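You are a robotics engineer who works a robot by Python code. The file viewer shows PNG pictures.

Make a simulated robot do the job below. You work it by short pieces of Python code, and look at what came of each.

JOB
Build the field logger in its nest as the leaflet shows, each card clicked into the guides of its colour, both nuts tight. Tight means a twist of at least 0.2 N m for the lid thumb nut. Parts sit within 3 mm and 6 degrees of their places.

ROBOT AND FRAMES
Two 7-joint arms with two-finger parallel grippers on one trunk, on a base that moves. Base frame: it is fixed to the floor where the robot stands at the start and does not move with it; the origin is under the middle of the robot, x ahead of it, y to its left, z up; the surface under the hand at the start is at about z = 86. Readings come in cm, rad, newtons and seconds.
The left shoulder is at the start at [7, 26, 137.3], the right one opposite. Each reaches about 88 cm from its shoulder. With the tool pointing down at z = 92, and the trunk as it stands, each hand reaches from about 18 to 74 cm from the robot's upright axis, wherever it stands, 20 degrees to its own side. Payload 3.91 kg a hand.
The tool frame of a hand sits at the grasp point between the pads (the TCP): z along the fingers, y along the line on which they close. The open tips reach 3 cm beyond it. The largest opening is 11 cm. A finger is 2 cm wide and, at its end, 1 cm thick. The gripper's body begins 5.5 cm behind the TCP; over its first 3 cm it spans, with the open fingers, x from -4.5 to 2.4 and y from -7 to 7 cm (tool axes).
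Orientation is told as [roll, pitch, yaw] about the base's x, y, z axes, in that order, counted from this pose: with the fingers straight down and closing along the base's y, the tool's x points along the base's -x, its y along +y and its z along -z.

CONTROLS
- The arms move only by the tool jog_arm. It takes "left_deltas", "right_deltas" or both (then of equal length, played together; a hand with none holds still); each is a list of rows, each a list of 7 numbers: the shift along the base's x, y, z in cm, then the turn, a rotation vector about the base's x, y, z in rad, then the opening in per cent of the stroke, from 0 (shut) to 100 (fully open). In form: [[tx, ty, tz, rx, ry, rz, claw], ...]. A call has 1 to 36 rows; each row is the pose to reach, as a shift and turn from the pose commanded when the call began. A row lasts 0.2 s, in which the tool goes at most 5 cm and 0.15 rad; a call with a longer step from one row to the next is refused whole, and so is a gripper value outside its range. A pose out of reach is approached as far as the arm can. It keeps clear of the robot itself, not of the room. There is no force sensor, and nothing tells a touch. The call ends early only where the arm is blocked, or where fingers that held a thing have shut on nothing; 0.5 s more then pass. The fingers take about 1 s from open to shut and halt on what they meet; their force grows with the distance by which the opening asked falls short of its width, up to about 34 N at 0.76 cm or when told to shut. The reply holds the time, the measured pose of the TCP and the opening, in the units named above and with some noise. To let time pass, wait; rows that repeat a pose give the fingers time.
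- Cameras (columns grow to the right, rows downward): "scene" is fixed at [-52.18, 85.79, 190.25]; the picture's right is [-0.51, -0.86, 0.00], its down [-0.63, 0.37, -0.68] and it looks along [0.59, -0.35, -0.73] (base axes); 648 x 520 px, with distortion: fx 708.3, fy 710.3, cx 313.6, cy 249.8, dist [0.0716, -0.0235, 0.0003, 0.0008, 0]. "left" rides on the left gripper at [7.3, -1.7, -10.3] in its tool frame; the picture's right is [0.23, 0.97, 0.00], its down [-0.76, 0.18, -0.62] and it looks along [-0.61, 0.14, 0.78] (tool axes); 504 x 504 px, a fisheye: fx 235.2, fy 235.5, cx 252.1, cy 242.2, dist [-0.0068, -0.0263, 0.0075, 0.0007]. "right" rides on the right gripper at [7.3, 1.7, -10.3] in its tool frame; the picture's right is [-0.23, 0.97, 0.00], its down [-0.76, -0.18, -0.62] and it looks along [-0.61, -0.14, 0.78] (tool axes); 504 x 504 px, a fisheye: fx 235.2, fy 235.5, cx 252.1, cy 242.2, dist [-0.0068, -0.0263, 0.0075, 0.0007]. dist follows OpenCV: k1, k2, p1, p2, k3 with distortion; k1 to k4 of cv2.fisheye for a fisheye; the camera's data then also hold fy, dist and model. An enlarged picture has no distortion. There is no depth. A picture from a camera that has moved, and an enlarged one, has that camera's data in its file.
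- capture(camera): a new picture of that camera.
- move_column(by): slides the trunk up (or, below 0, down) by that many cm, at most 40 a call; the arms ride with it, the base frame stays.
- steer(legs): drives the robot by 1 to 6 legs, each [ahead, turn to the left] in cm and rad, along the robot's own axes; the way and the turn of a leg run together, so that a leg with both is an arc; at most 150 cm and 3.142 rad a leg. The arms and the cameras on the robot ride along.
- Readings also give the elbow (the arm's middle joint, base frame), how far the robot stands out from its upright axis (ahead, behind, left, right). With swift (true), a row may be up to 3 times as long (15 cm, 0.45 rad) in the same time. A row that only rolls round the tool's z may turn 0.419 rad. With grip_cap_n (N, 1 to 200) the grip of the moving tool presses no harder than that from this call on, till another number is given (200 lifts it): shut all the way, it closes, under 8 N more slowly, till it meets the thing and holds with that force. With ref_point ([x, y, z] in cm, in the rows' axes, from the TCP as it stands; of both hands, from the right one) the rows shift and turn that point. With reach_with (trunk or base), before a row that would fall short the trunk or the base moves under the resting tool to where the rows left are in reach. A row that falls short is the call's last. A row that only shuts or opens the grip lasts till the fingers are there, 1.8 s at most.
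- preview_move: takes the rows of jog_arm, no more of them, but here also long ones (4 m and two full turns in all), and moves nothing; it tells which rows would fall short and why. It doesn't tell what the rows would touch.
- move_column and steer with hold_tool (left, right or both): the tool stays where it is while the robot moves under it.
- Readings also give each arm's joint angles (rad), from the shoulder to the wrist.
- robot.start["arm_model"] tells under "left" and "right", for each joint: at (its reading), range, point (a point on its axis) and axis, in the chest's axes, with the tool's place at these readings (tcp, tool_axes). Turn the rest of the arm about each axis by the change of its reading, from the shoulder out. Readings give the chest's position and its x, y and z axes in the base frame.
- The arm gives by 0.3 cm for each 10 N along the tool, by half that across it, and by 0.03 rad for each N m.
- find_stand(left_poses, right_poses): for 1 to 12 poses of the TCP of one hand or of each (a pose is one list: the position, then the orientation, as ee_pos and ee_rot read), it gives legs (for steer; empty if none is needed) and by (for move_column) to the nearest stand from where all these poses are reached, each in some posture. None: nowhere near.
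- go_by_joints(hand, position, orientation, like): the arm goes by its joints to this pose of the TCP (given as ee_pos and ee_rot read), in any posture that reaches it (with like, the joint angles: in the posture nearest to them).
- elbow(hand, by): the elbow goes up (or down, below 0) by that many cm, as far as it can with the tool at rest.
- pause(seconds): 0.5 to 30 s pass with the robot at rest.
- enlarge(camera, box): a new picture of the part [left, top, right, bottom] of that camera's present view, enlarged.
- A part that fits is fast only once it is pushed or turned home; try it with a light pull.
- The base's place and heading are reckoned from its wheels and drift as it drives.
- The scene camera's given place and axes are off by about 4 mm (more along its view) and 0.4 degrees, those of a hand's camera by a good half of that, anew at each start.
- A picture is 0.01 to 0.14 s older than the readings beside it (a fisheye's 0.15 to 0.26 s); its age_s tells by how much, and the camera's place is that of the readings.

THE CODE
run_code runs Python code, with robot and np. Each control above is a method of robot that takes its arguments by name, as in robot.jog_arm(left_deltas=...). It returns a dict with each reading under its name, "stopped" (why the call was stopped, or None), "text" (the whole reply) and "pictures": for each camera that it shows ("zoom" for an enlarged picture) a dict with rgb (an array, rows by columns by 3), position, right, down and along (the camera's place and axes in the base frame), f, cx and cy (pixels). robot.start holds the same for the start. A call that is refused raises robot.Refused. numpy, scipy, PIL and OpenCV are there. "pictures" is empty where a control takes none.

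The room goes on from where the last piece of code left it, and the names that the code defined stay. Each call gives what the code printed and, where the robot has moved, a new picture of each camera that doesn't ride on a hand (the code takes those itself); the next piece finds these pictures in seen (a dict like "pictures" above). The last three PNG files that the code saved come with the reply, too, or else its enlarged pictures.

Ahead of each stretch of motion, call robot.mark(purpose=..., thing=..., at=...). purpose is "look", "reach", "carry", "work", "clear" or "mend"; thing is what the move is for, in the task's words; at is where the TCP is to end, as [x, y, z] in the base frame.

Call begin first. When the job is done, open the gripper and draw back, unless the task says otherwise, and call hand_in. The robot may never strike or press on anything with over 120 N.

Request:
begin()

```text
The code runs in /workdir/runs/start0.
clock: 0.0
left_ee_pos: [35.93, 52.23, 116.42]
left_ee_rot: [0.0, -0.001, 0.0]
left_opening: 10.99
left_joint angles: [-0.325, 2.033, 0.07, 2.114, -1.101, 0.23, 2.262]
left_elbow: [15.63, 59.75, 152.44]
right_ee_pos: [31.46, 3.46, 122.71]
right_ee_rot: [0.001, 0.001, -0.002]
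right_opening: 11.0
right_joint angles: [2.105, -0.115, -1.63, 2.131, -1.169, 0.379, -2.403]
right_elbow: [39.06, -18.75, 156.3]
trunk travel left (down, up): [-88.3, 5.7]
robot x, y, heading: [-0.32, 0.31, -0.001]
stands out: [47.5, 28.4, 68.1, 32.3]
chest position: [-0.04, 0.03, 137.34]
chest axes: [[1.0, 0.0, -0.0001], [0.0, 1.0, -0.0003], [0.0001, 0.0003, 1.0]]
at 0 s; pictures: scene
```

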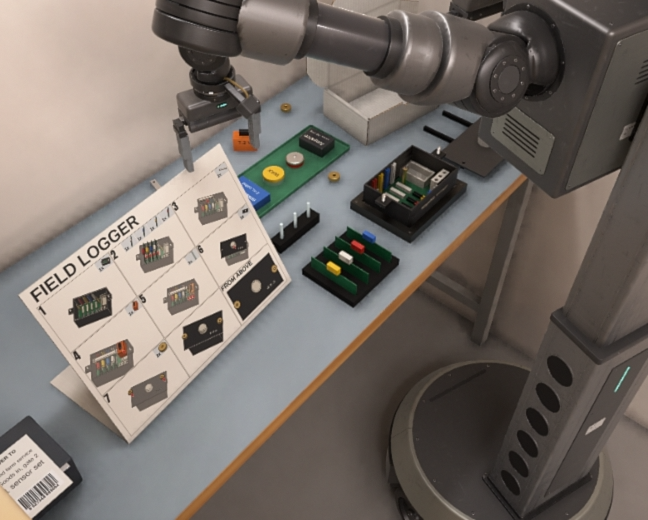

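```python
from PIL import Image
import cv2, json
def save(p,name):
    Image.fromarray(np.asarray(p['rgb']).astype(np.uint8)).save(name)
print(robot.start.keys())
print(robot.start['arm_model'])
r=robot.enlarge(camera='scene',box=[10,135,300,445])
print(r['text']); p=r['pictures']['zoom']; print({k:(v if k!='rgb' else v.shape) for k,v in p.items()})
save(p,'leaf.png')
r=robot.capture(camera='left'); p=r['pictures']['left']; L0=p; save(p,'l0.png');print({k:(v if k!='rgb' else v.shape) for k,v in p.items()})
r=robot.capture(camera='right'); p=r['pictures']['right']; R0=p; save(p,'r0.png');print({k:(v if k!='rgb' else v.shape) for k,v in p.items()})
```

```text
dict_keys(['stopped', 'text', 'clock', 'left_ee_pos', 'left_ee_rot', 'left_opening', 'left_joint angles', 'left_elbow', 'right_ee_pos', 'right_ee_rot', 'right_opening', 'right_joint angles', 'right_elbow', 'trunk travel left (down, up)', 'robot x, y, heading', 'stands out', 'chest position', 'chest axes', 'pictures', 'arm_model'])
{'left': {'at': [-0.3255, 2.03261, 0.07051, 2.11377, -1.102, 0.22951, 2.26195], 'range': [[-1.15192, 2.96706], [-0.40143, 2.56563], [-2.56563, 2.56563], [0.03491, 2.51327], [-1.46608, 1.46608], [-2.00713, 2.00713], [-3.00197, 3.00197]], 'point': [[6.98, 18.74, 0.01], [6.98, 25.98, 0.02], [8.6, 36.14, 4.81], [15.36, 59.75, 15.19], [34.76, 50.72, 5.69], [35.89, 52.08, -1.86], [35.89, 52.09, -7.36]], 'axis': [[0.0, -1.0, -0.0003], [0.9475, 0.0001, -0.3196], [-0.1424, -0.8952, -0.4224], [-0.2187, 0.4446, -0.8686], [-0.6207, -0.7502, -0.2278], [-0.7705, 0.6375, 0.0], [-0.0001, -0.0002, 1.0]], 'slides': [False, False, False, False, False, False, False], 'tcp': [35.89, 52.09, -20.86], 'tool_axes': [[-1.0, 0.0, -0.0001], [0.0, 1.0, 0.0002], [0.0001, 0.0002, -1.0]]}, 'right': {'at': [2.10557, -0.11554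, -1.63049, 2.1314, -1.17007, 0.37926, -2.40279], 'range': [[-1.15192, 2.96706], [-0.40143, 2.56563], [-2.56563, 2.56563], [0.03491, 2.51327], [-1.46608, 1.46608], [-2.00713, 2.00713], [-3.00197, 3.00197]], 'point': [[6.98, -18.82, 0.0], [6.98, -26.05, 0.0], [16.68, -24.75, 5.75], [39.11, -18.62, 18.82], [29.35, 1.39, 11.57], [31.47, 3.32, 4.37], [31.47, 3.32, -1.13]], 'axis': [[0.0, -1.0, -0.0003], [0.5097, 0.0002, -0.8604], [0.8546, 0.1151, 0.5063], [-0.5147, 0.059, 0.8553], [0.6873, 0.6247, 0.3705], [-0.6727, 0.7399, 0.0003], [0.0, 0.0004, -1.0]], 'slides': [False, False, False, False, False, False, False], 'tcp': [31.47, 3.33, -14.63], 'tool_axes': [[-1.0, 0.0009, 0.0], [0.0009, 1.0, 0.0004], [0.0, 0.0004, -1.0]]}}
1.69 times; it has an f, cx and cy of its own
{'position': array([-52.18,  85.79, 190.25]), 'right': array([-0.508 , -0.8614,  0.    ]), 'down': array([-0.6292,  0.371 , -0.683 ]), 'along': array([ 0.5883, -0.3469, -0.7304]), 'f': 1195.8, 'cx': 564.3, 'cy': 192.9, 'age_s': 0.095, 'rgb': (520, 648, 3)}
{'position': array([ 28.44,  50.41, 126.7 ]), 'right': array([-2.273e-01,  9.738e-01, -9.000e-04]), 'down': array([0.7621, 0.1785, 0.6224]), 'along': array([ 0.6062,  0.1409, -0.7828]), 'f': 235.2, 'cx': 252.1, 'cy': 242.2, 'fy': 235.5, 'dist': array([-0.0068, -0.0263,  0.0075,  0.0007]), 'model': 'fisheye', 'age_s': 0.225, 'rgb': (504, 504, 3)}
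{'position': array([ 24.08,   5.1 , 132.92]), 'right': array([ 0.2292,  0.9733, -0.002 ]), 'down': array([ 0.7618, -0.1781,  0.6228]), 'along': array([ 0.6059, -0.1442, -0.7824]), 'f': 235.2, 'cx': 252.1, 'cy': 242.2, 'fy': 235.5, 'dist': array([-0.0068, -0.0263,  0.0075,  0.0007]), 'model': 'fisheye', 'age_s': 0.221, 'rgb': (504, 504, 3)}
at 0 s; pictures: leaf.png, l0.png, r0.png
```

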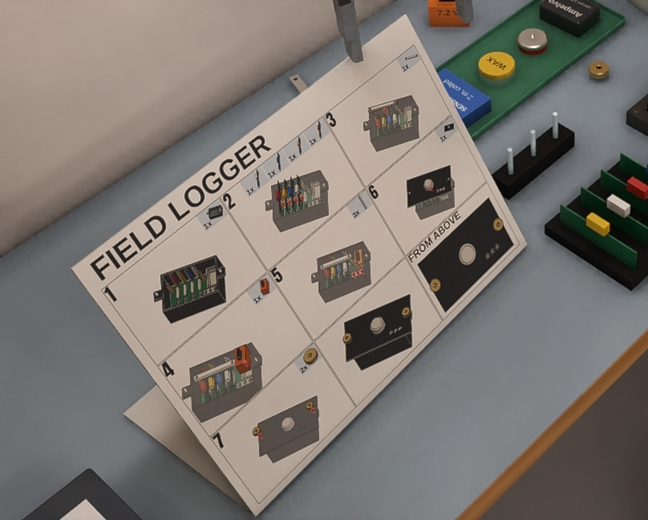

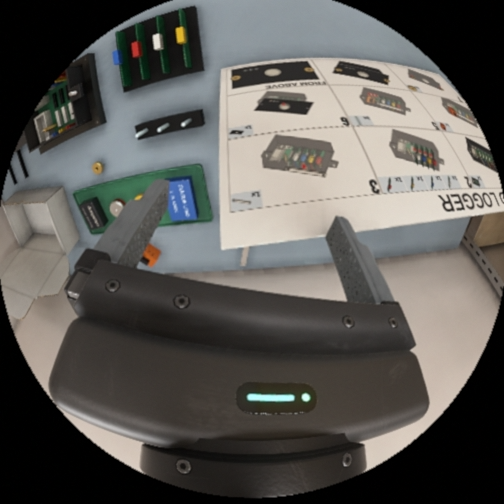

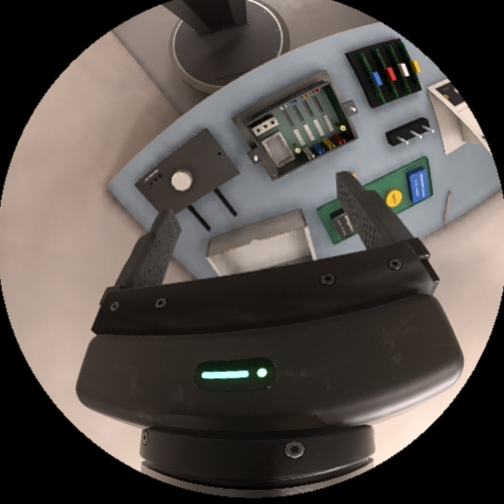

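```python
def zoom(cam,box,name=None):
    r=robot.enlarge(camera=cam,box=[float(b) for b in box]); p=r['pictures']['zoom']
    if name: save(p,name)
    return p
def zc(cam,x,y,w,name=None):
    h=w*(520/648 if cam=='scene' else 1)
    return zoom(cam,[x-w/2,y-h/2,x+w/2,y+h/2],name)
a=zc('scene',92,298,108,'p1.png'); b=zc('scene',150,245,108,'p2.png'); c=zc('scene',208,198,108,'p3.png')
```

```text
at 0 s; pictures: p1.png, p2.png, p3.png
```

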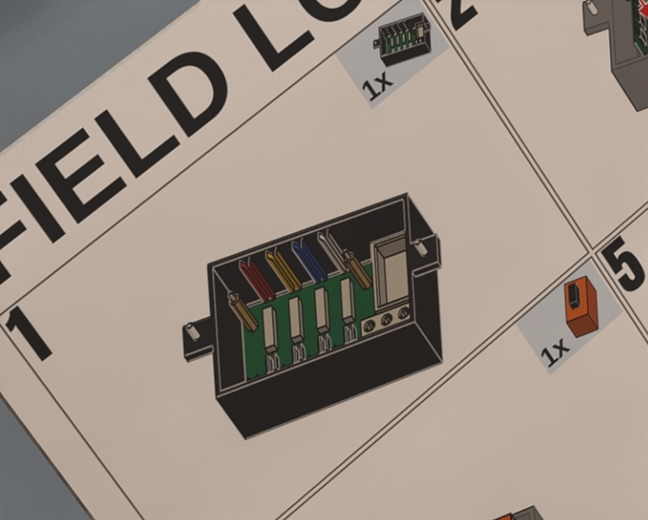

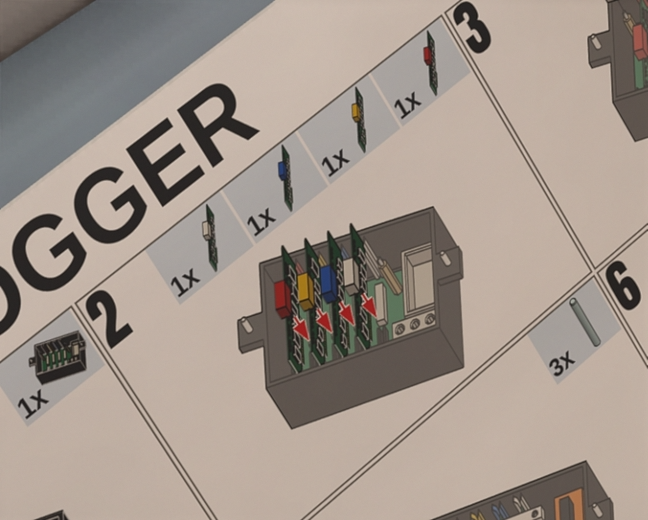

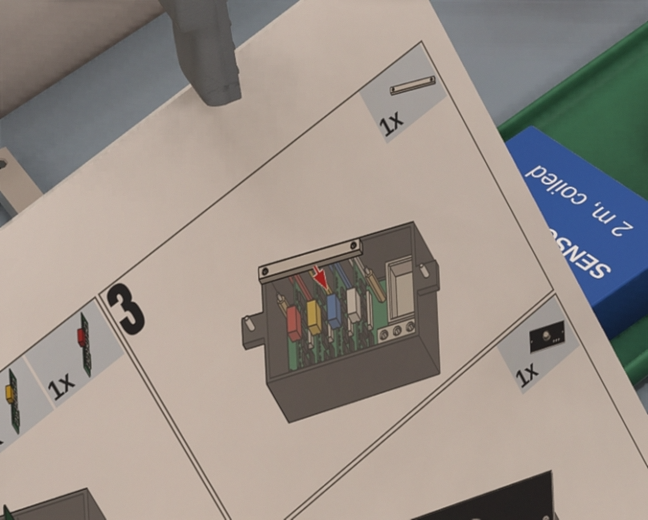

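```python
a=zc('scene',115,342,108,'p4.png'); b=zc('scene',182,285,108,'p5.png'); c=zc('scene',236,240,108,'p6.png')
```

```text
at 0 s; pictures: p4.png, p5.png, p6.png
```

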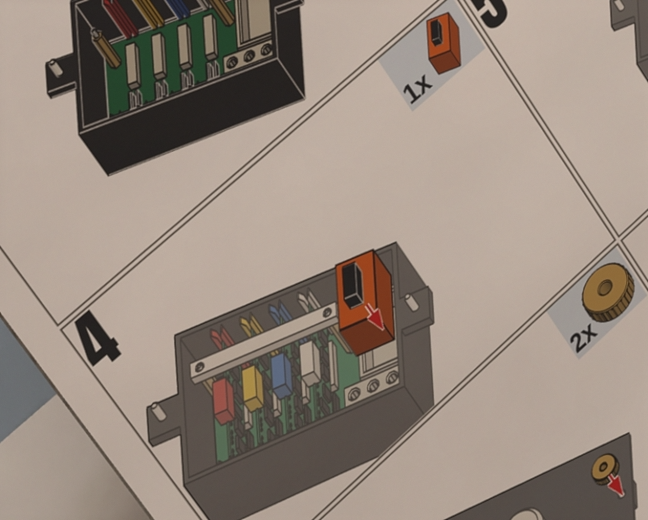

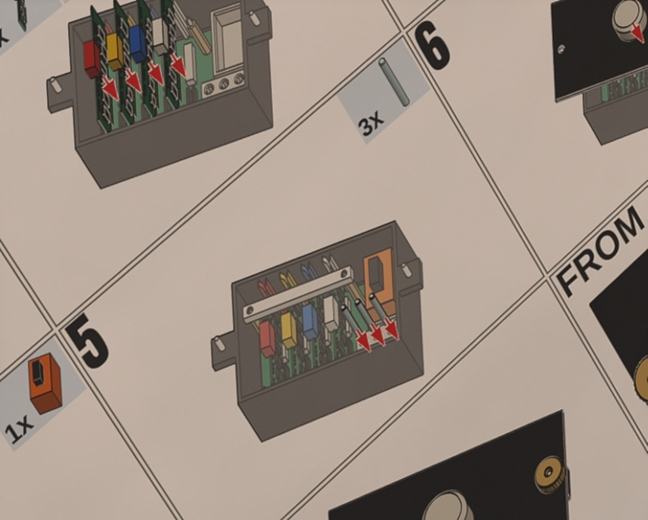

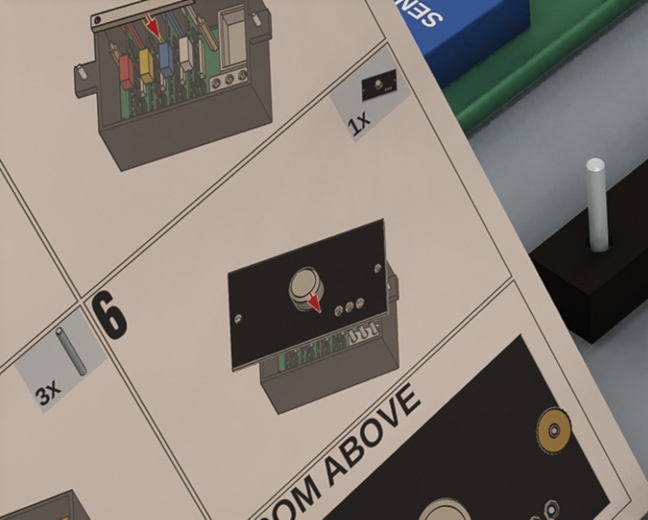

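```python
a=zc('scene',152,380,108,'p7.png'); b=zc('scene',252,287,108,'p8.png'); c=zc('scene',408,190,130,'box.png')
```

```text
at 0 s; pictures: p7.png, p8.png, box.png
```

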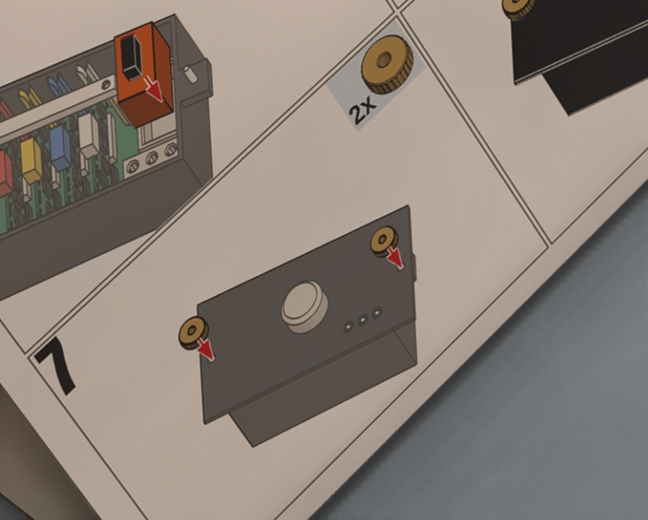

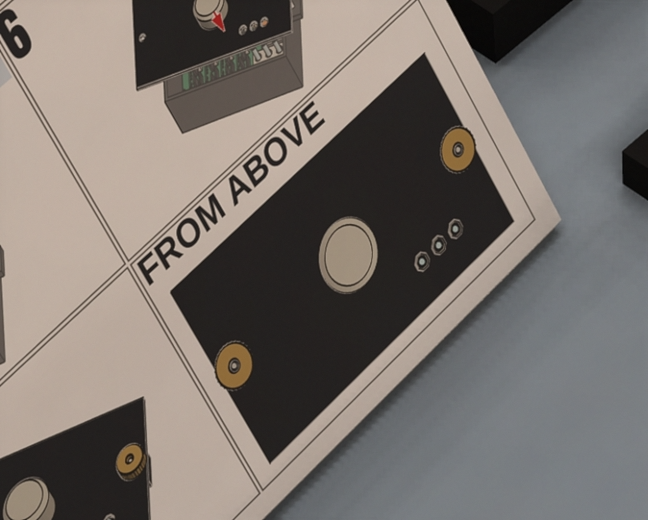

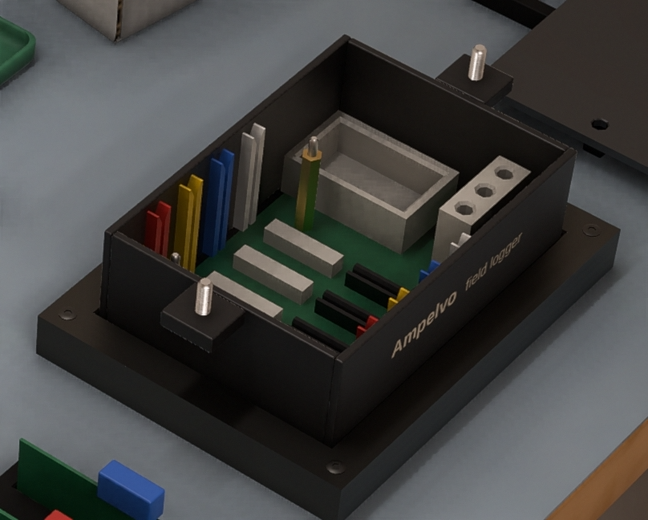

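```python
a=zc('scene',350,265,120,'a.png'); b=zc('scene',285,165,160,'b.png'); c=zc('scene',465,140,120,'c.png')
```

```text
at 0 s; pictures: a.png, b.png, c.png
```

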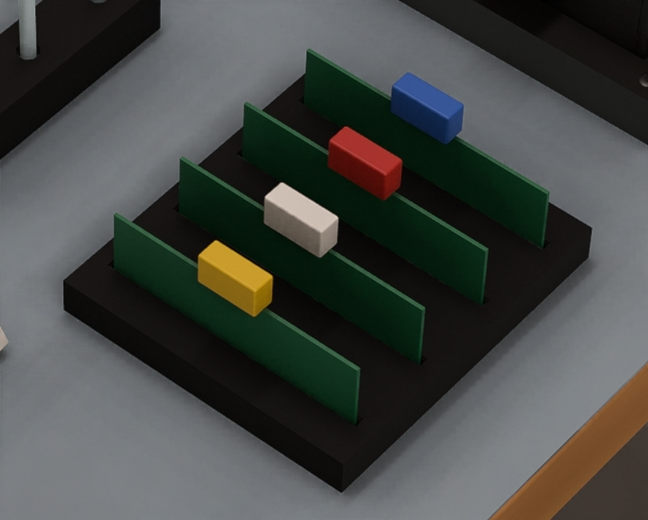

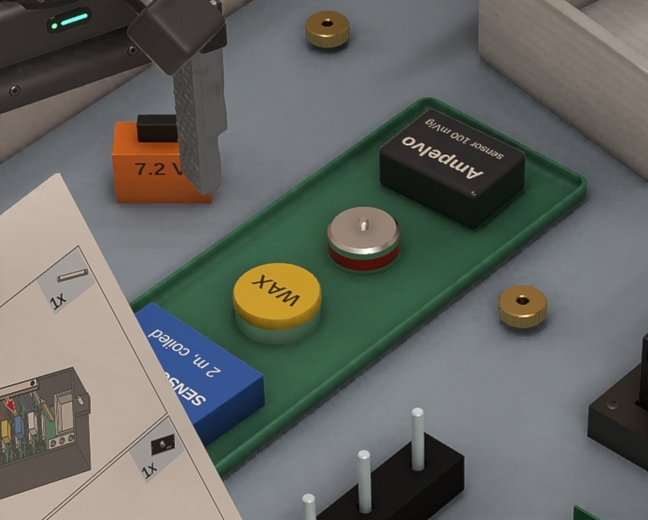

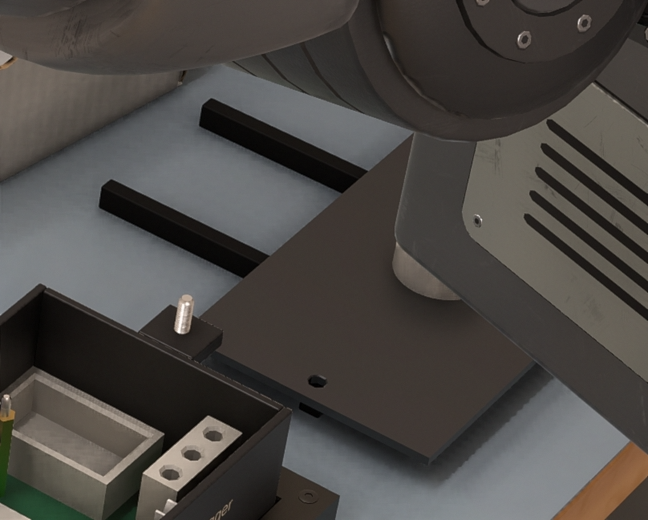

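```python
a=zc('right',297,122,140,'a.png'); b=zc('right',388,80,100,'b.png'); c=zc('right',188,178,130,'c.png')
```

```text
at 0 s; pictures: a.png, b.png, c.png
```

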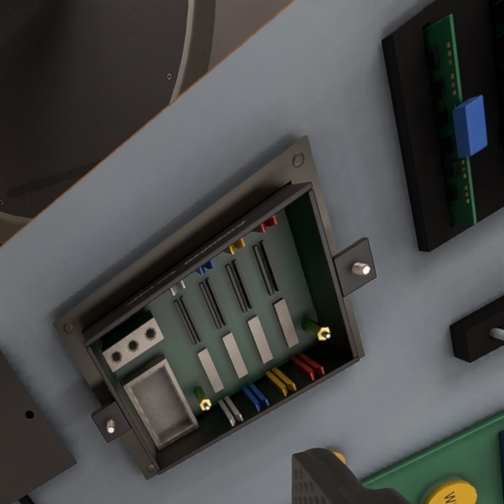

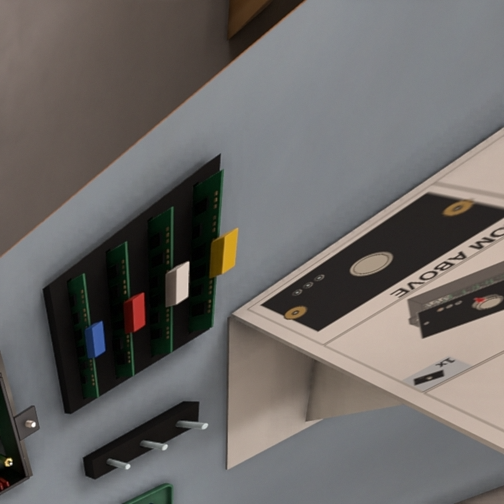

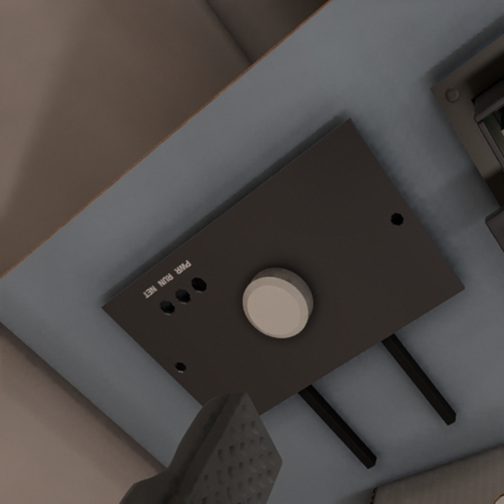

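```python
a=zc('left',158,50,110,'a.png'); b=zc('left',150,190,170,'b.png'); c=zc('left',245,250,84,'c.png')
```

```text
Traceback (most recent call last):
  File "code7", line 2, in <module>
    a=zc('left',158,50,110,'a.png'); b=zc('left',150,190,170,'b.png'); c=zc('left',245,250,84,'c.png')
  File "code2", line 8, in zc
    return zoom(cam,[x-w/2,y-h/2,x+w/2,y+h/2],name)
  File "code2", line 3, in zoom
    r=robot.enlarge(camera=cam,box=[float(b) for b in box]); p=r['pictures']['zoom']
Refused: -5.0 is not a number from 0 to 504
at 0 s; pictures: none, as the robot has not moved
```

```python
def zc(cam,x,y,w,name=None):
    W,H=(648,520) if cam=='scene' else (504,504)
    h=w*H/W
    x=min(max(x,w/2),W-w/2); y=min(max(y,h/2),H-h/2)
    return zoom(cam,[x-w/2,y-h/2,x+w/2,y+h/2],name)
a=zc('left',158,50,110,'a.png'); b=zc('left',150,190,170,'b.png'); c=zc('left',245,250,84,'c.png')
```

```text
at 0 s; pictures: a.png, b.png, c.png
```

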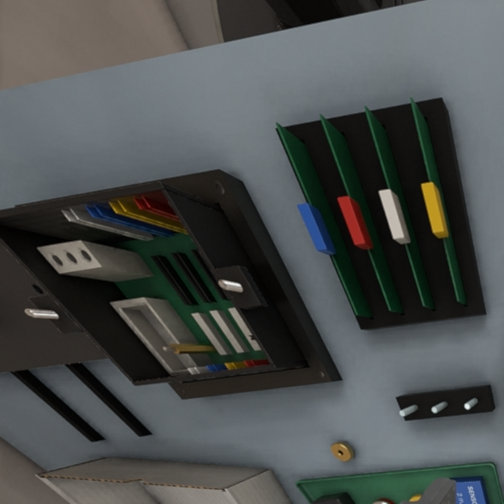

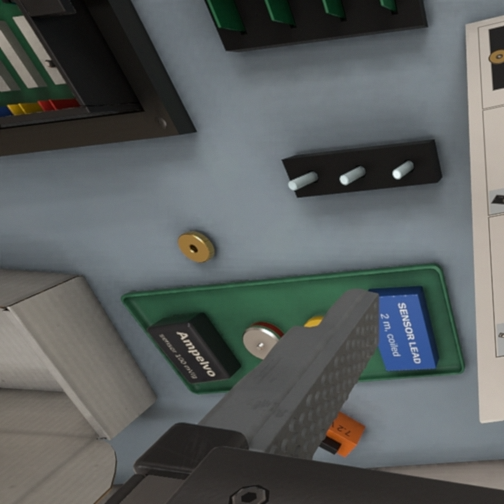

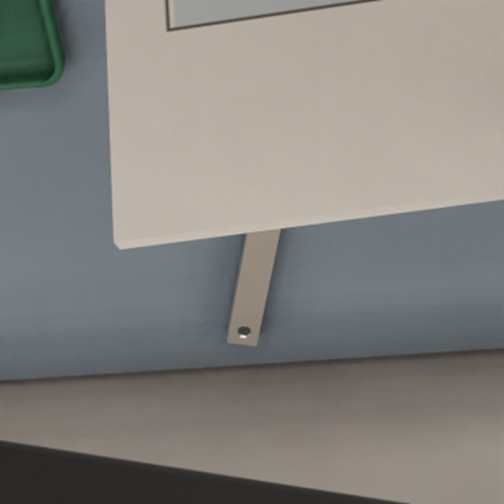

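```python
from scipy.spatial.transform import Rotation as Rot
from PIL import ImageDraw
np.set_printoptions(precision=3,suppress=True,linewidth=160)
def camR(p):
    M=np.array([p['right'],p['down'],p['along']]).T.astype(float)
    u,s,vt=np.linalg.svd(M); return u@vt
def ray(p,u,v):
    f=p['f']; fy=p.get('fy',f)
    if 'dist' in p and p['dist'] is not None:
        K=np.array([[f,0,p['cx']],[0,fy,p['cy']],[0,0,1.]])
        pt=np.array([[[u,v]]],float)
        if p.get('model')=='fisheye': x,y=cv2.fisheye.undistortPoints(pt,K,np.array(p['dist'],float))[0,0]
        else: x,y=cv2.undistortPoints(pt,K,np.array(p['dist'],float))[0,0]
    else: x,y=(u-p['cx'])/f,(v-p['cy'])/fy
    d=camR(p)@np.array([x,y,1.]); return np.array(p['position'],float),d/np.linalg.norm(d)
def proj(p,X):
    X=np.atleast_2d(np.array(X,float)); c=(X-p['position'])@camR(p)
    f=p['f']; fy=p.get('fy',f)
    K=np.array([[f,0,p['cx']],[0,fy,p['cy']],[0,0,1.]])
    if 'dist' in p and p['dist'] is not None:
        if p.get('model')=='fisheye': o=cv2.fisheye.projectPoints(c[None],np.zeros(3),np.zeros(3),K,np.array(p['dist'],float))[0][0]
        else: o=cv2.projectPoints(c,np.zeros(3),np.zeros(3),K,np.array(p['dist'],float))[0][:,0]
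    else: o=np.c_[c[:,0]/c[:,2]*f+p['cx'],c[:,1]/c[:,2]*fy+p['cy']]
    return o
def hit(p,u,v,z):
    o,d=ray(p,u,v); return o+d*(z-o[2])/d[2]
def tri(*obs):
    A=np.zeros((3,3));b=np.zeros(3);rs=[]
    for p,u,v in obs:
        o,d=ray(p,u,v);M=np.eye(3)-np.outer(d,d);A+=M;b+=M@o;rs.append((o,M))
    X=np.linalg.solve(A,b); return X,np.array([np.linalg.norm(M@(X-o)) for o,M in rs])
def cap(cam): return robot.capture(camera=cam)['pictures'][cam]
def zat(cam,X,w,name=None,base=None):
    base=base or cap(cam); u,v=proj(base,X)[0]; return zc(cam,u,v,w,name)
def show(p,name,box=None,s=2,pts=None,grid=50,gain=1.0,lines=None):
    im=np.asarray(p['rgb']).astype(float)
    if gain!=1: im=255*(im/255)**(1/gain)
    im=Image.fromarray(im.clip(0,255).astype(np.uint8))
    if box is None: box=(0,0,im.width,im.height)
    box=[int(b) for b in box]
    im=im.crop(box); im=im.resize((int(im.width*s),int(im.height*s)),Image.BICUBIC); d=ImageDraw.Draw(im)
    T=lambda u,v:((u+.5-box[0])*s-.5,(v+.5-box[1])*s-.5)
    if grid:
        for u in range(-(-box[0]//grid)*grid,box[2],grid):
            x=T(u,0)[0]; d.line([x,0,x,8],fill=(255,255,0)); d.text((x+2,8),str(u),fill=(255,255,0))
            for v in range(-(-box[1]//grid)*grid,box[3],grid):
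                x,y=T(u,v); d.line([x-2,y,x+2,y],fill=(0,255,255)); d.line([x,y-2,x,y+2],fill=(0,255,255))
        for v in range(-(-box[1]//grid)*grid,box[3],grid):
            y=T(0,v)[1]; d.line([0,y,8,y],fill=(255,255,0)); d.text((10,y-5),str(v),fill=(255,255,0))
    if lines is not None:
        for L in lines:
            q=[T(*a) for a in proj(p,L)]; d.line(q,fill=(255,0,255),width=1)
    if pts is not None:
        for u,v in proj(p,pts):
            x,y=T(u,v); d.line([x-5,y,x+5,y],fill=(255,0,255)); d.line([x,y-5,x,y+5],fill=(255,0,255))
    im.save(name)
S0=cap('scene')
Sbox=zc('scene',408,190,112); Rbox=zc('right',297,125,130); Lbox=zc('left',62,100,110)
show(Sbox,'a.png',gain=1.5);show(Rbox,'b.png',gain=1.5);show(Lbox,'c.png',gain=1.5)
```

```text
at 0 s; pictures: a.png, b.png, c.png
```

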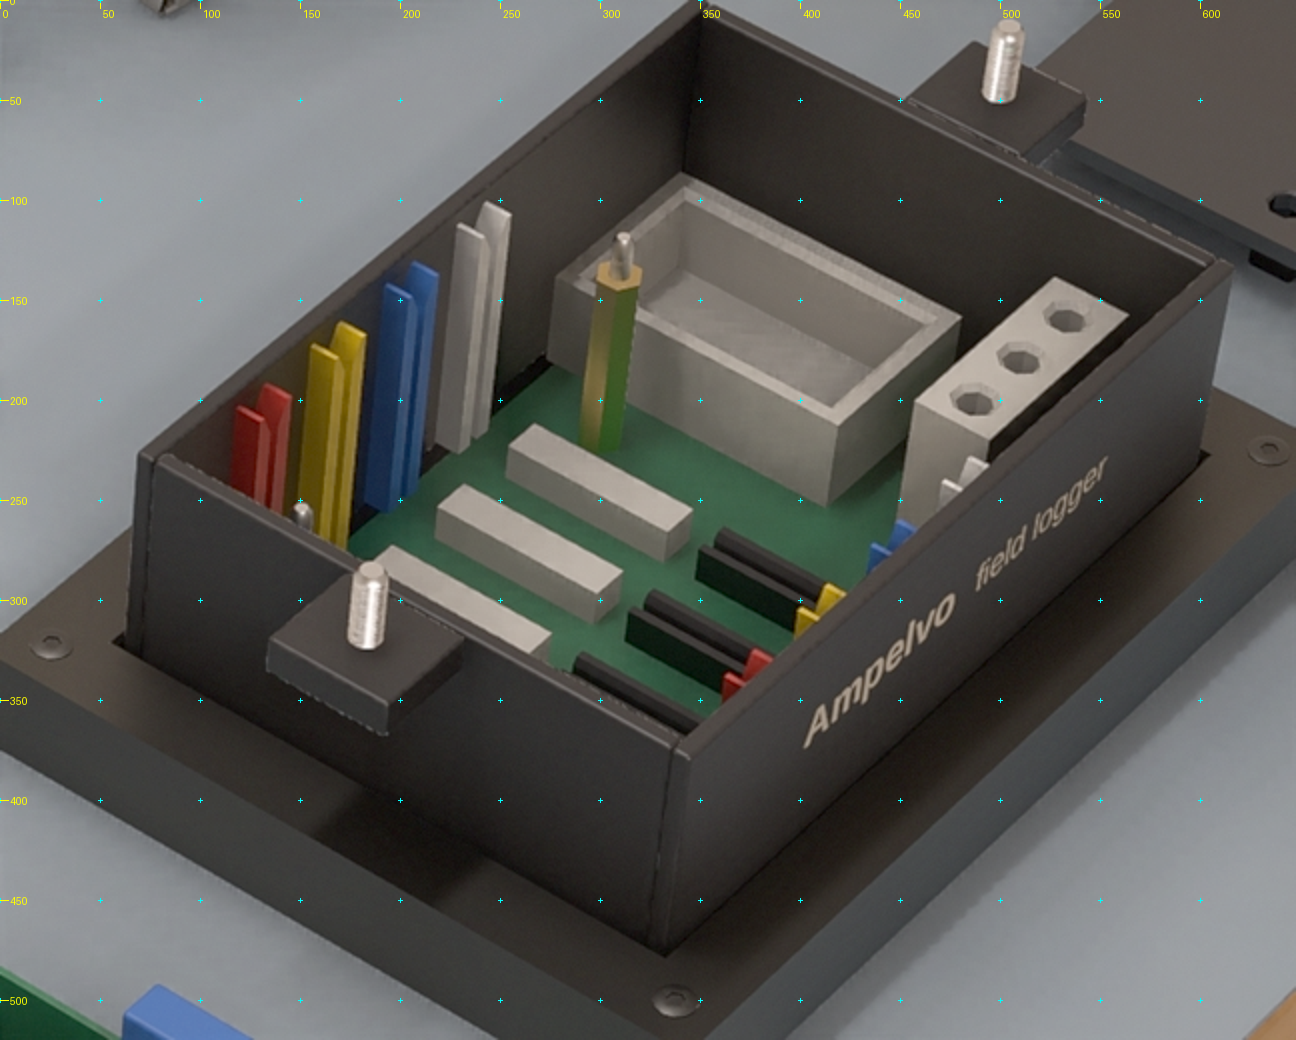

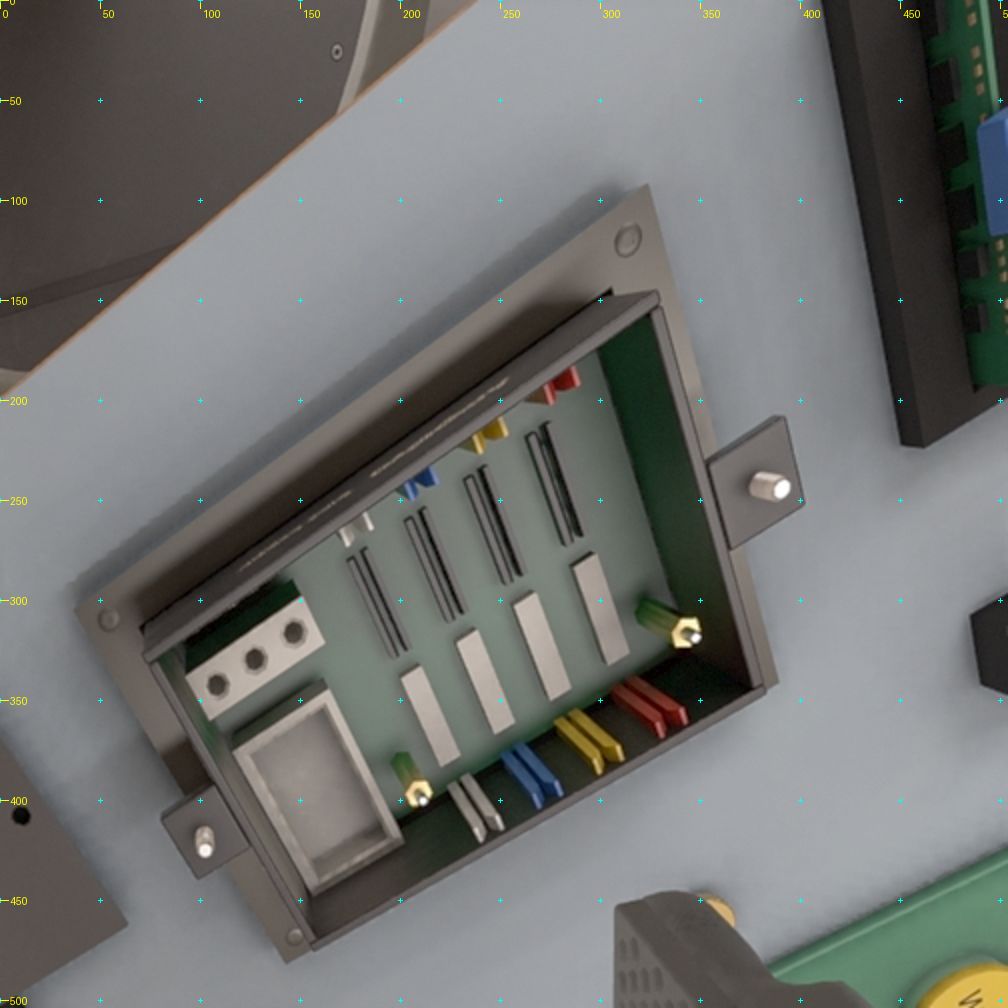

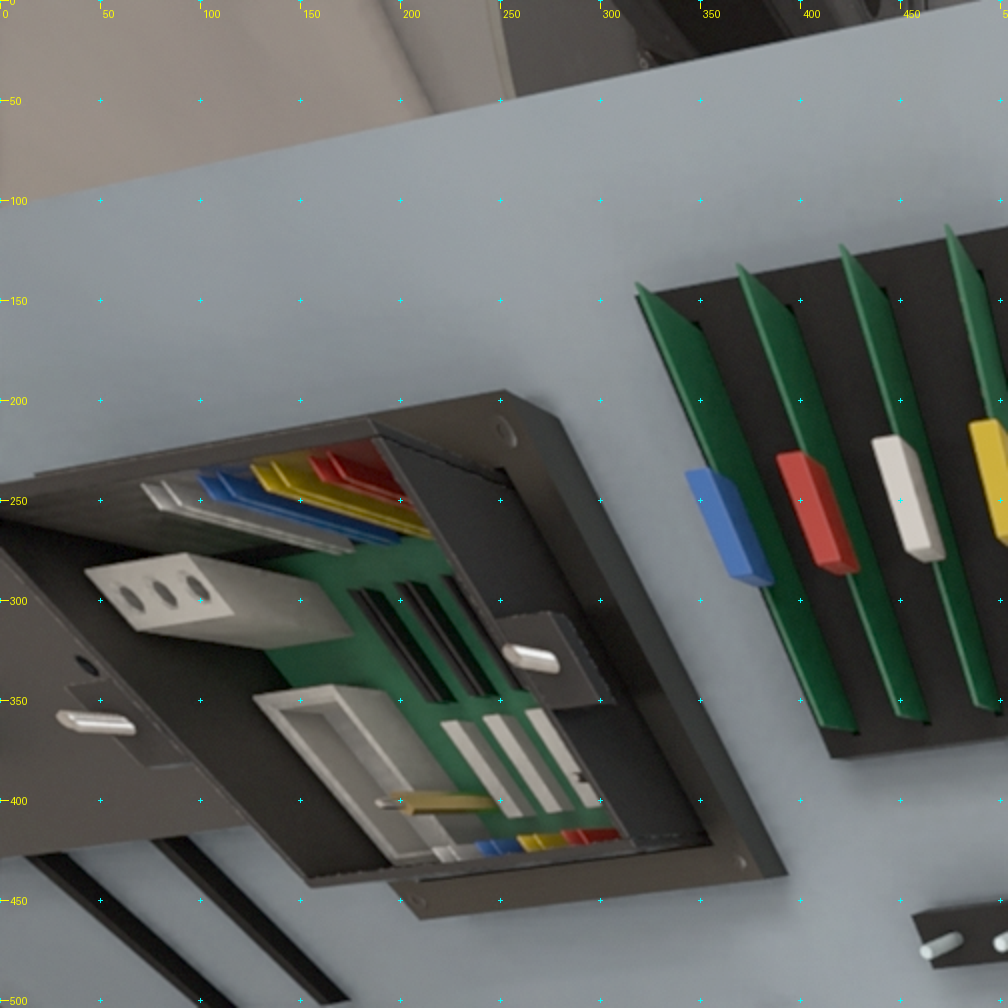

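```python
def T2(*obs):
    return tri(*[(p,(u+.5)/2-.5,(v+.5)/2-.5) for p,u,v in obs])
F0={'studL':[(Sbox,372,569),(Rbox,782,488),(Lbox,511,652)],
'studR':[(Sbox,1009,27),(Rbox,205,849),(Lbox,64,717)],
'postL':[(Sbox,303,507),(Rbox,695,635)],
'postR':[(Sbox,625,237),(Rbox,423,799),(Lbox,380,803)],
'h1':[(Sbox,975,400),(Rbox,294,632),(Lbox,198,589)],
'h2':[(Sbox,1021,358),(Rbox,256,659),(Lbox,165,594)],
'h3':[(Sbox,1067,318),(Rbox,217,685),(Lbox,132,599)],
'sNL':[(Sbox,676,999),(Rbox,628,239),(Lbox,506,430)],
'sNR':[(Sbox,1268,449),(Rbox,108,620)],
'sFL':[(Sbox,51,643),(Lbox,741,861)],
'sFR':[(Rbox,294,937),(Lbox,419,902)],
'cNL':[(Sbox,688,759),(Rbox,659,293),(Lbox,371,420)],
'cNR':[(Sbox,1233,264),(Rbox,143,627)],
'cFL':[(Sbox,139,453),(Rbox,768,692),(Lbox,637,850)],
'cFR':[(Rbox,313,951),(Lbox,308,886)]}
for k,o in F0.items(): print(k,*T2(*o))
Srk=zc('scene',350,265,112); Rrk=zc('right',385,76,84); Lrk=zc('left',158,50,100)
show(Srk,'a.png',gain=1.5);show(Rrk,'b.png',gain=1.5);show(Lrk,'c.png',gain=1.5)
```

```text
studL [30.613 20.892 94.482] [0.303 0.159 0.291]
studR [36.721  2.656 94.589] [0.359 0.193 0.277]
postL [34.272 19.39  92.642] [0.109 0.109]
postR [37.614 10.372 92.239] [0.36  0.242 0.324]
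h1 [31.575  6.858 91.34 ] [0.343 0.202 0.307]
h2 [32.049  5.478 91.368] [0.358 0.195 0.305]
h3 [32.524  4.047 91.345] [0.352 0.195 0.295]
sNL [24.167 18.423 88.337] [0.318 0.094 0.314]
sNR [29.91   0.827 89.071] [0.08 0.08]
sFL [37.443 22.775 88.136] [0.358 0.358]
sFR [43.303  5.185 88.031] [0.207 0.207]
cNL [25.444 17.839 92.853] [0.286 0.092 0.259]
cNR [29.795  2.449 94.237] [0.126 0.126]
cFL [36.677 21.637 92.847] [0.316 0.291 0.356]
cFR [42.     5.783 92.649] [0.156 0.156]
at 0 s; pictures: a.png, b.png, c.png
```

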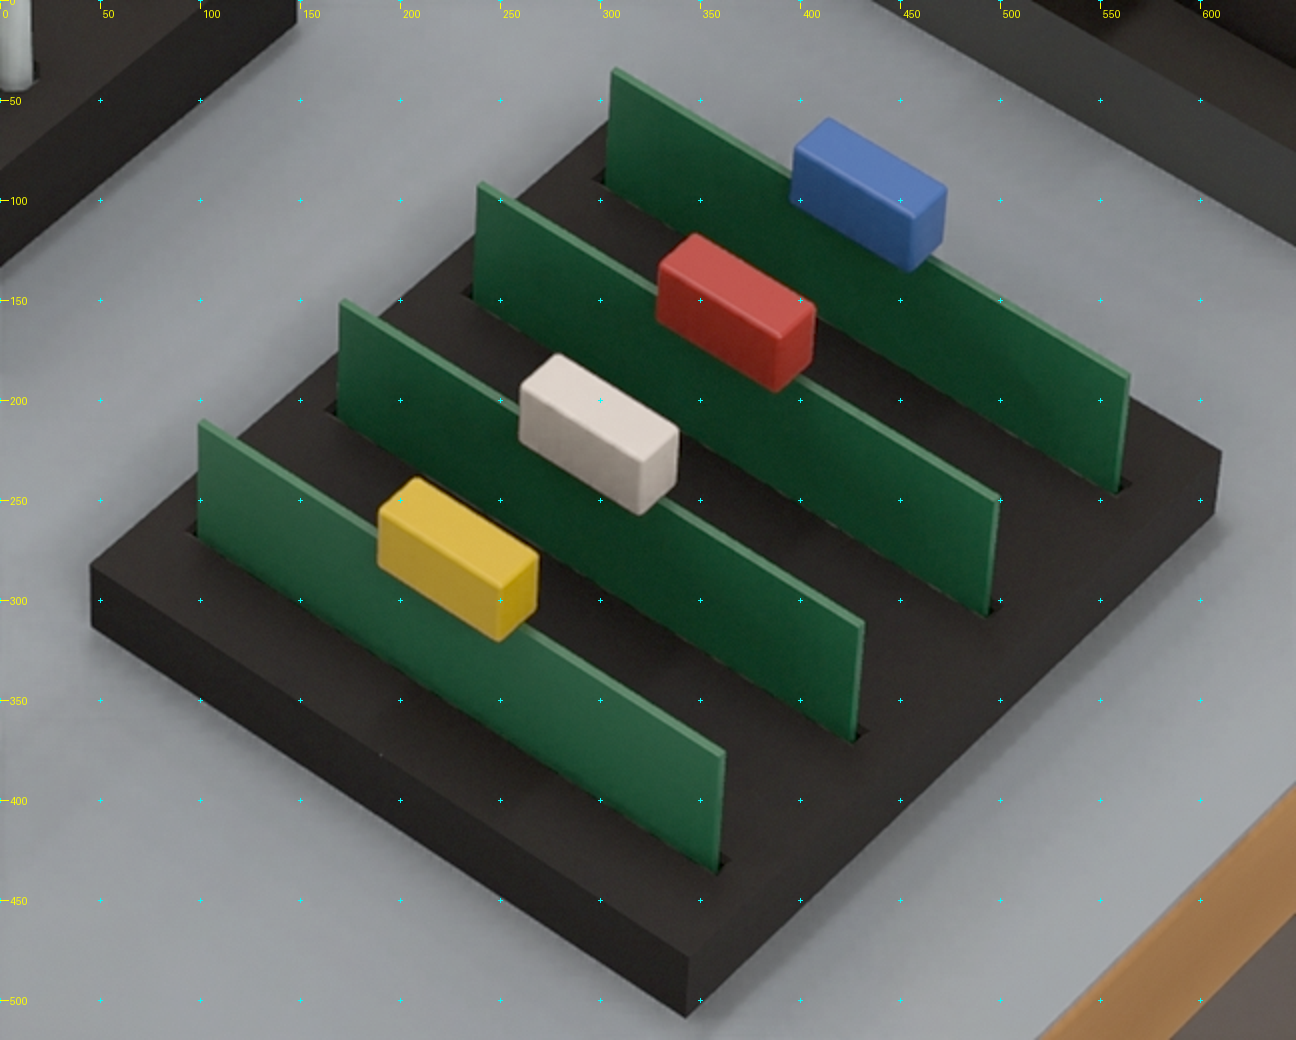

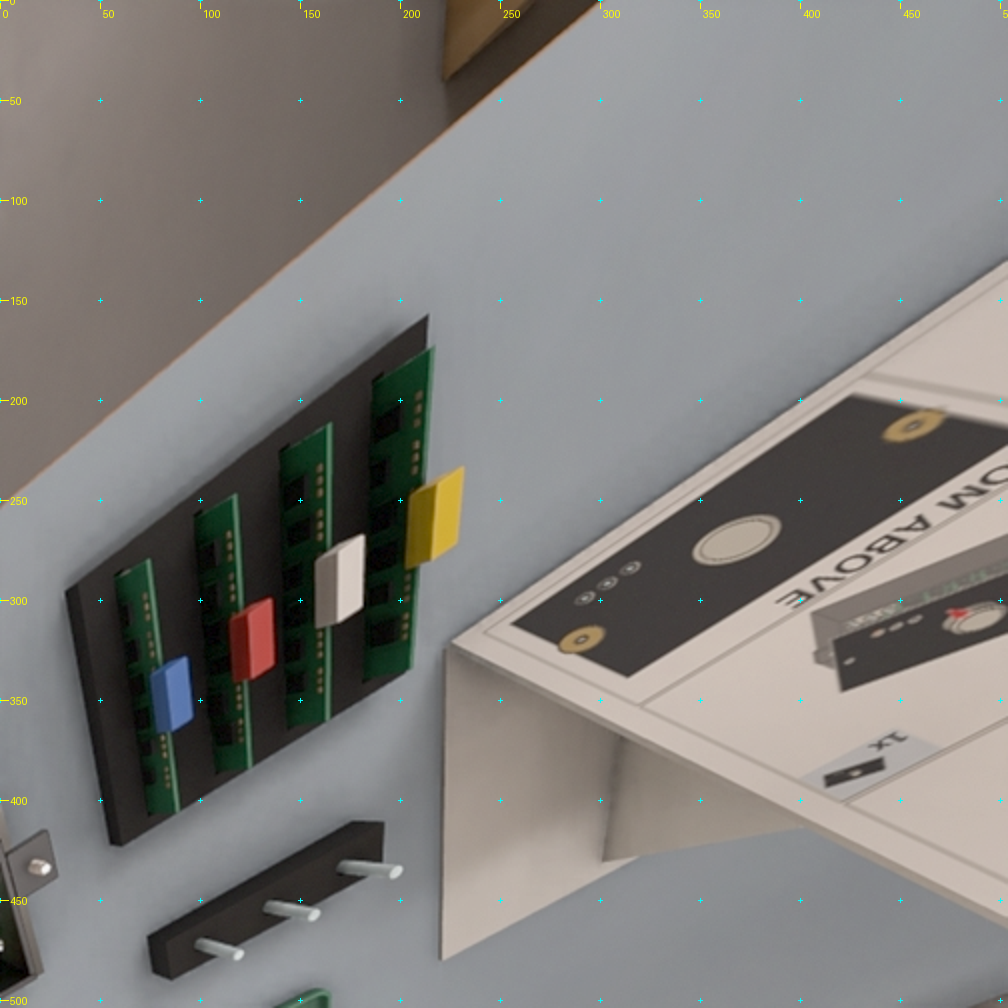

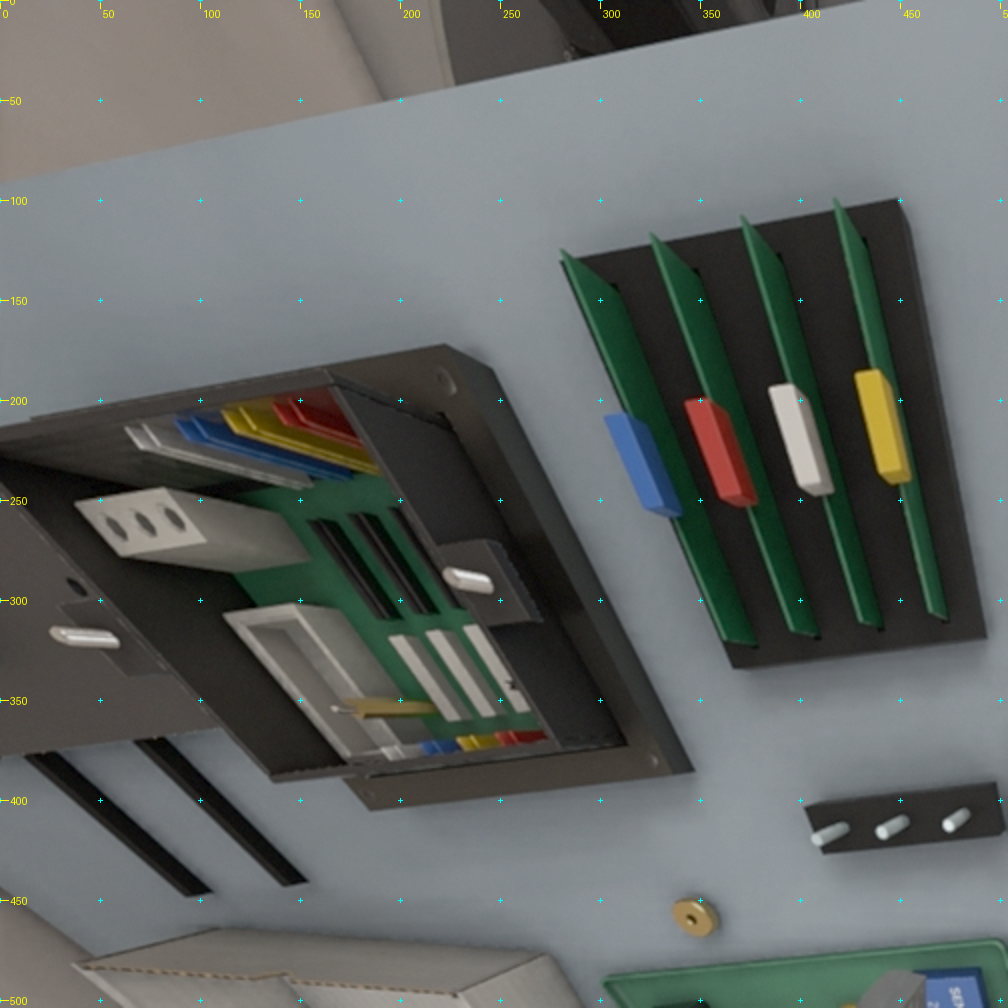

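```python
F0.update({
'bN':[(Srk,1128,375),(Rrk,148,560),(Lrk,562,251)],'bF':[(Srk,613,69),(Rrk,178,811),(Lrk,725,640)],
'rN':[(Srk,998,497),(Rrk,235,495),(Lrk,652,234)],'rF':[(Srk,481,183),(Rrk,251,767),(Lrk,791,631)],
'wN':[(Srk,862,623),(Rrk,331,424),(Lrk,742,217)],'wF':[(Srk,343,300),(Rrk,328,719),(Lrk,860,623)],
'yN':[(Srk,723,753),(Rrk,433,347),(Lrk,836,199)],'yF':[(Srk,201,421),(Rrk,412,668),(Lrk,929,614)],
'bT':[(Srk,870,167),(Rrk,178,693),(Lrk,634,461)],
'rT':[(Srk,736,285),(Rrk,260,638),(Lrk,712,447)],
'wT':[(Srk,598,406),(Rrk,350,578),(Lrk,793,435)],
'yT':[(Srk,458,532),(Rrk,447,513),(Lrk,877,423)],
})
for k,o in list(F0.items())[15:]: print(k,*T2(*o))
Sp=zc('scene',305,200,112); Lp=zc('left',140,140,110); Sb=zc('scene',255,125,112)
show(Sp,'a.png',gain=1.3);show(Lp,'b.png',gain=1.3);show(Sb,'c.png',gain=1.3)
```

```text
bN [19.95  26.096 90.334] [0.26  0.103 0.276]
bF [30.318 29.608 90.308] [0.28  0.255 0.317]
rN [18.792 29.515 90.315] [0.292 0.086 0.312]
rF [29.178 32.995 90.329] [0.256 0.234 0.309]
wN [17.654 32.939 90.331] [0.276 0.075 0.298]
wF [28.053 36.398 90.267] [0.267 0.272 0.335]
yN [16.496 36.349 90.271] [0.294 0.097 0.332]
yF [26.923 39.81  90.249] [0.248 0.266 0.325]
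bT [25.097 27.832 91.574] [0.27  0.183 0.283]
rT [23.95  31.219 91.58 ] [0.243 0.177 0.254]
wT [22.822 34.63  91.583] [0.227 0.183 0.248]
yT [21.682 38.045 91.533] [0.24  0.182 0.273]
at 0 s; pictures: a.png, b.png, c.png
```

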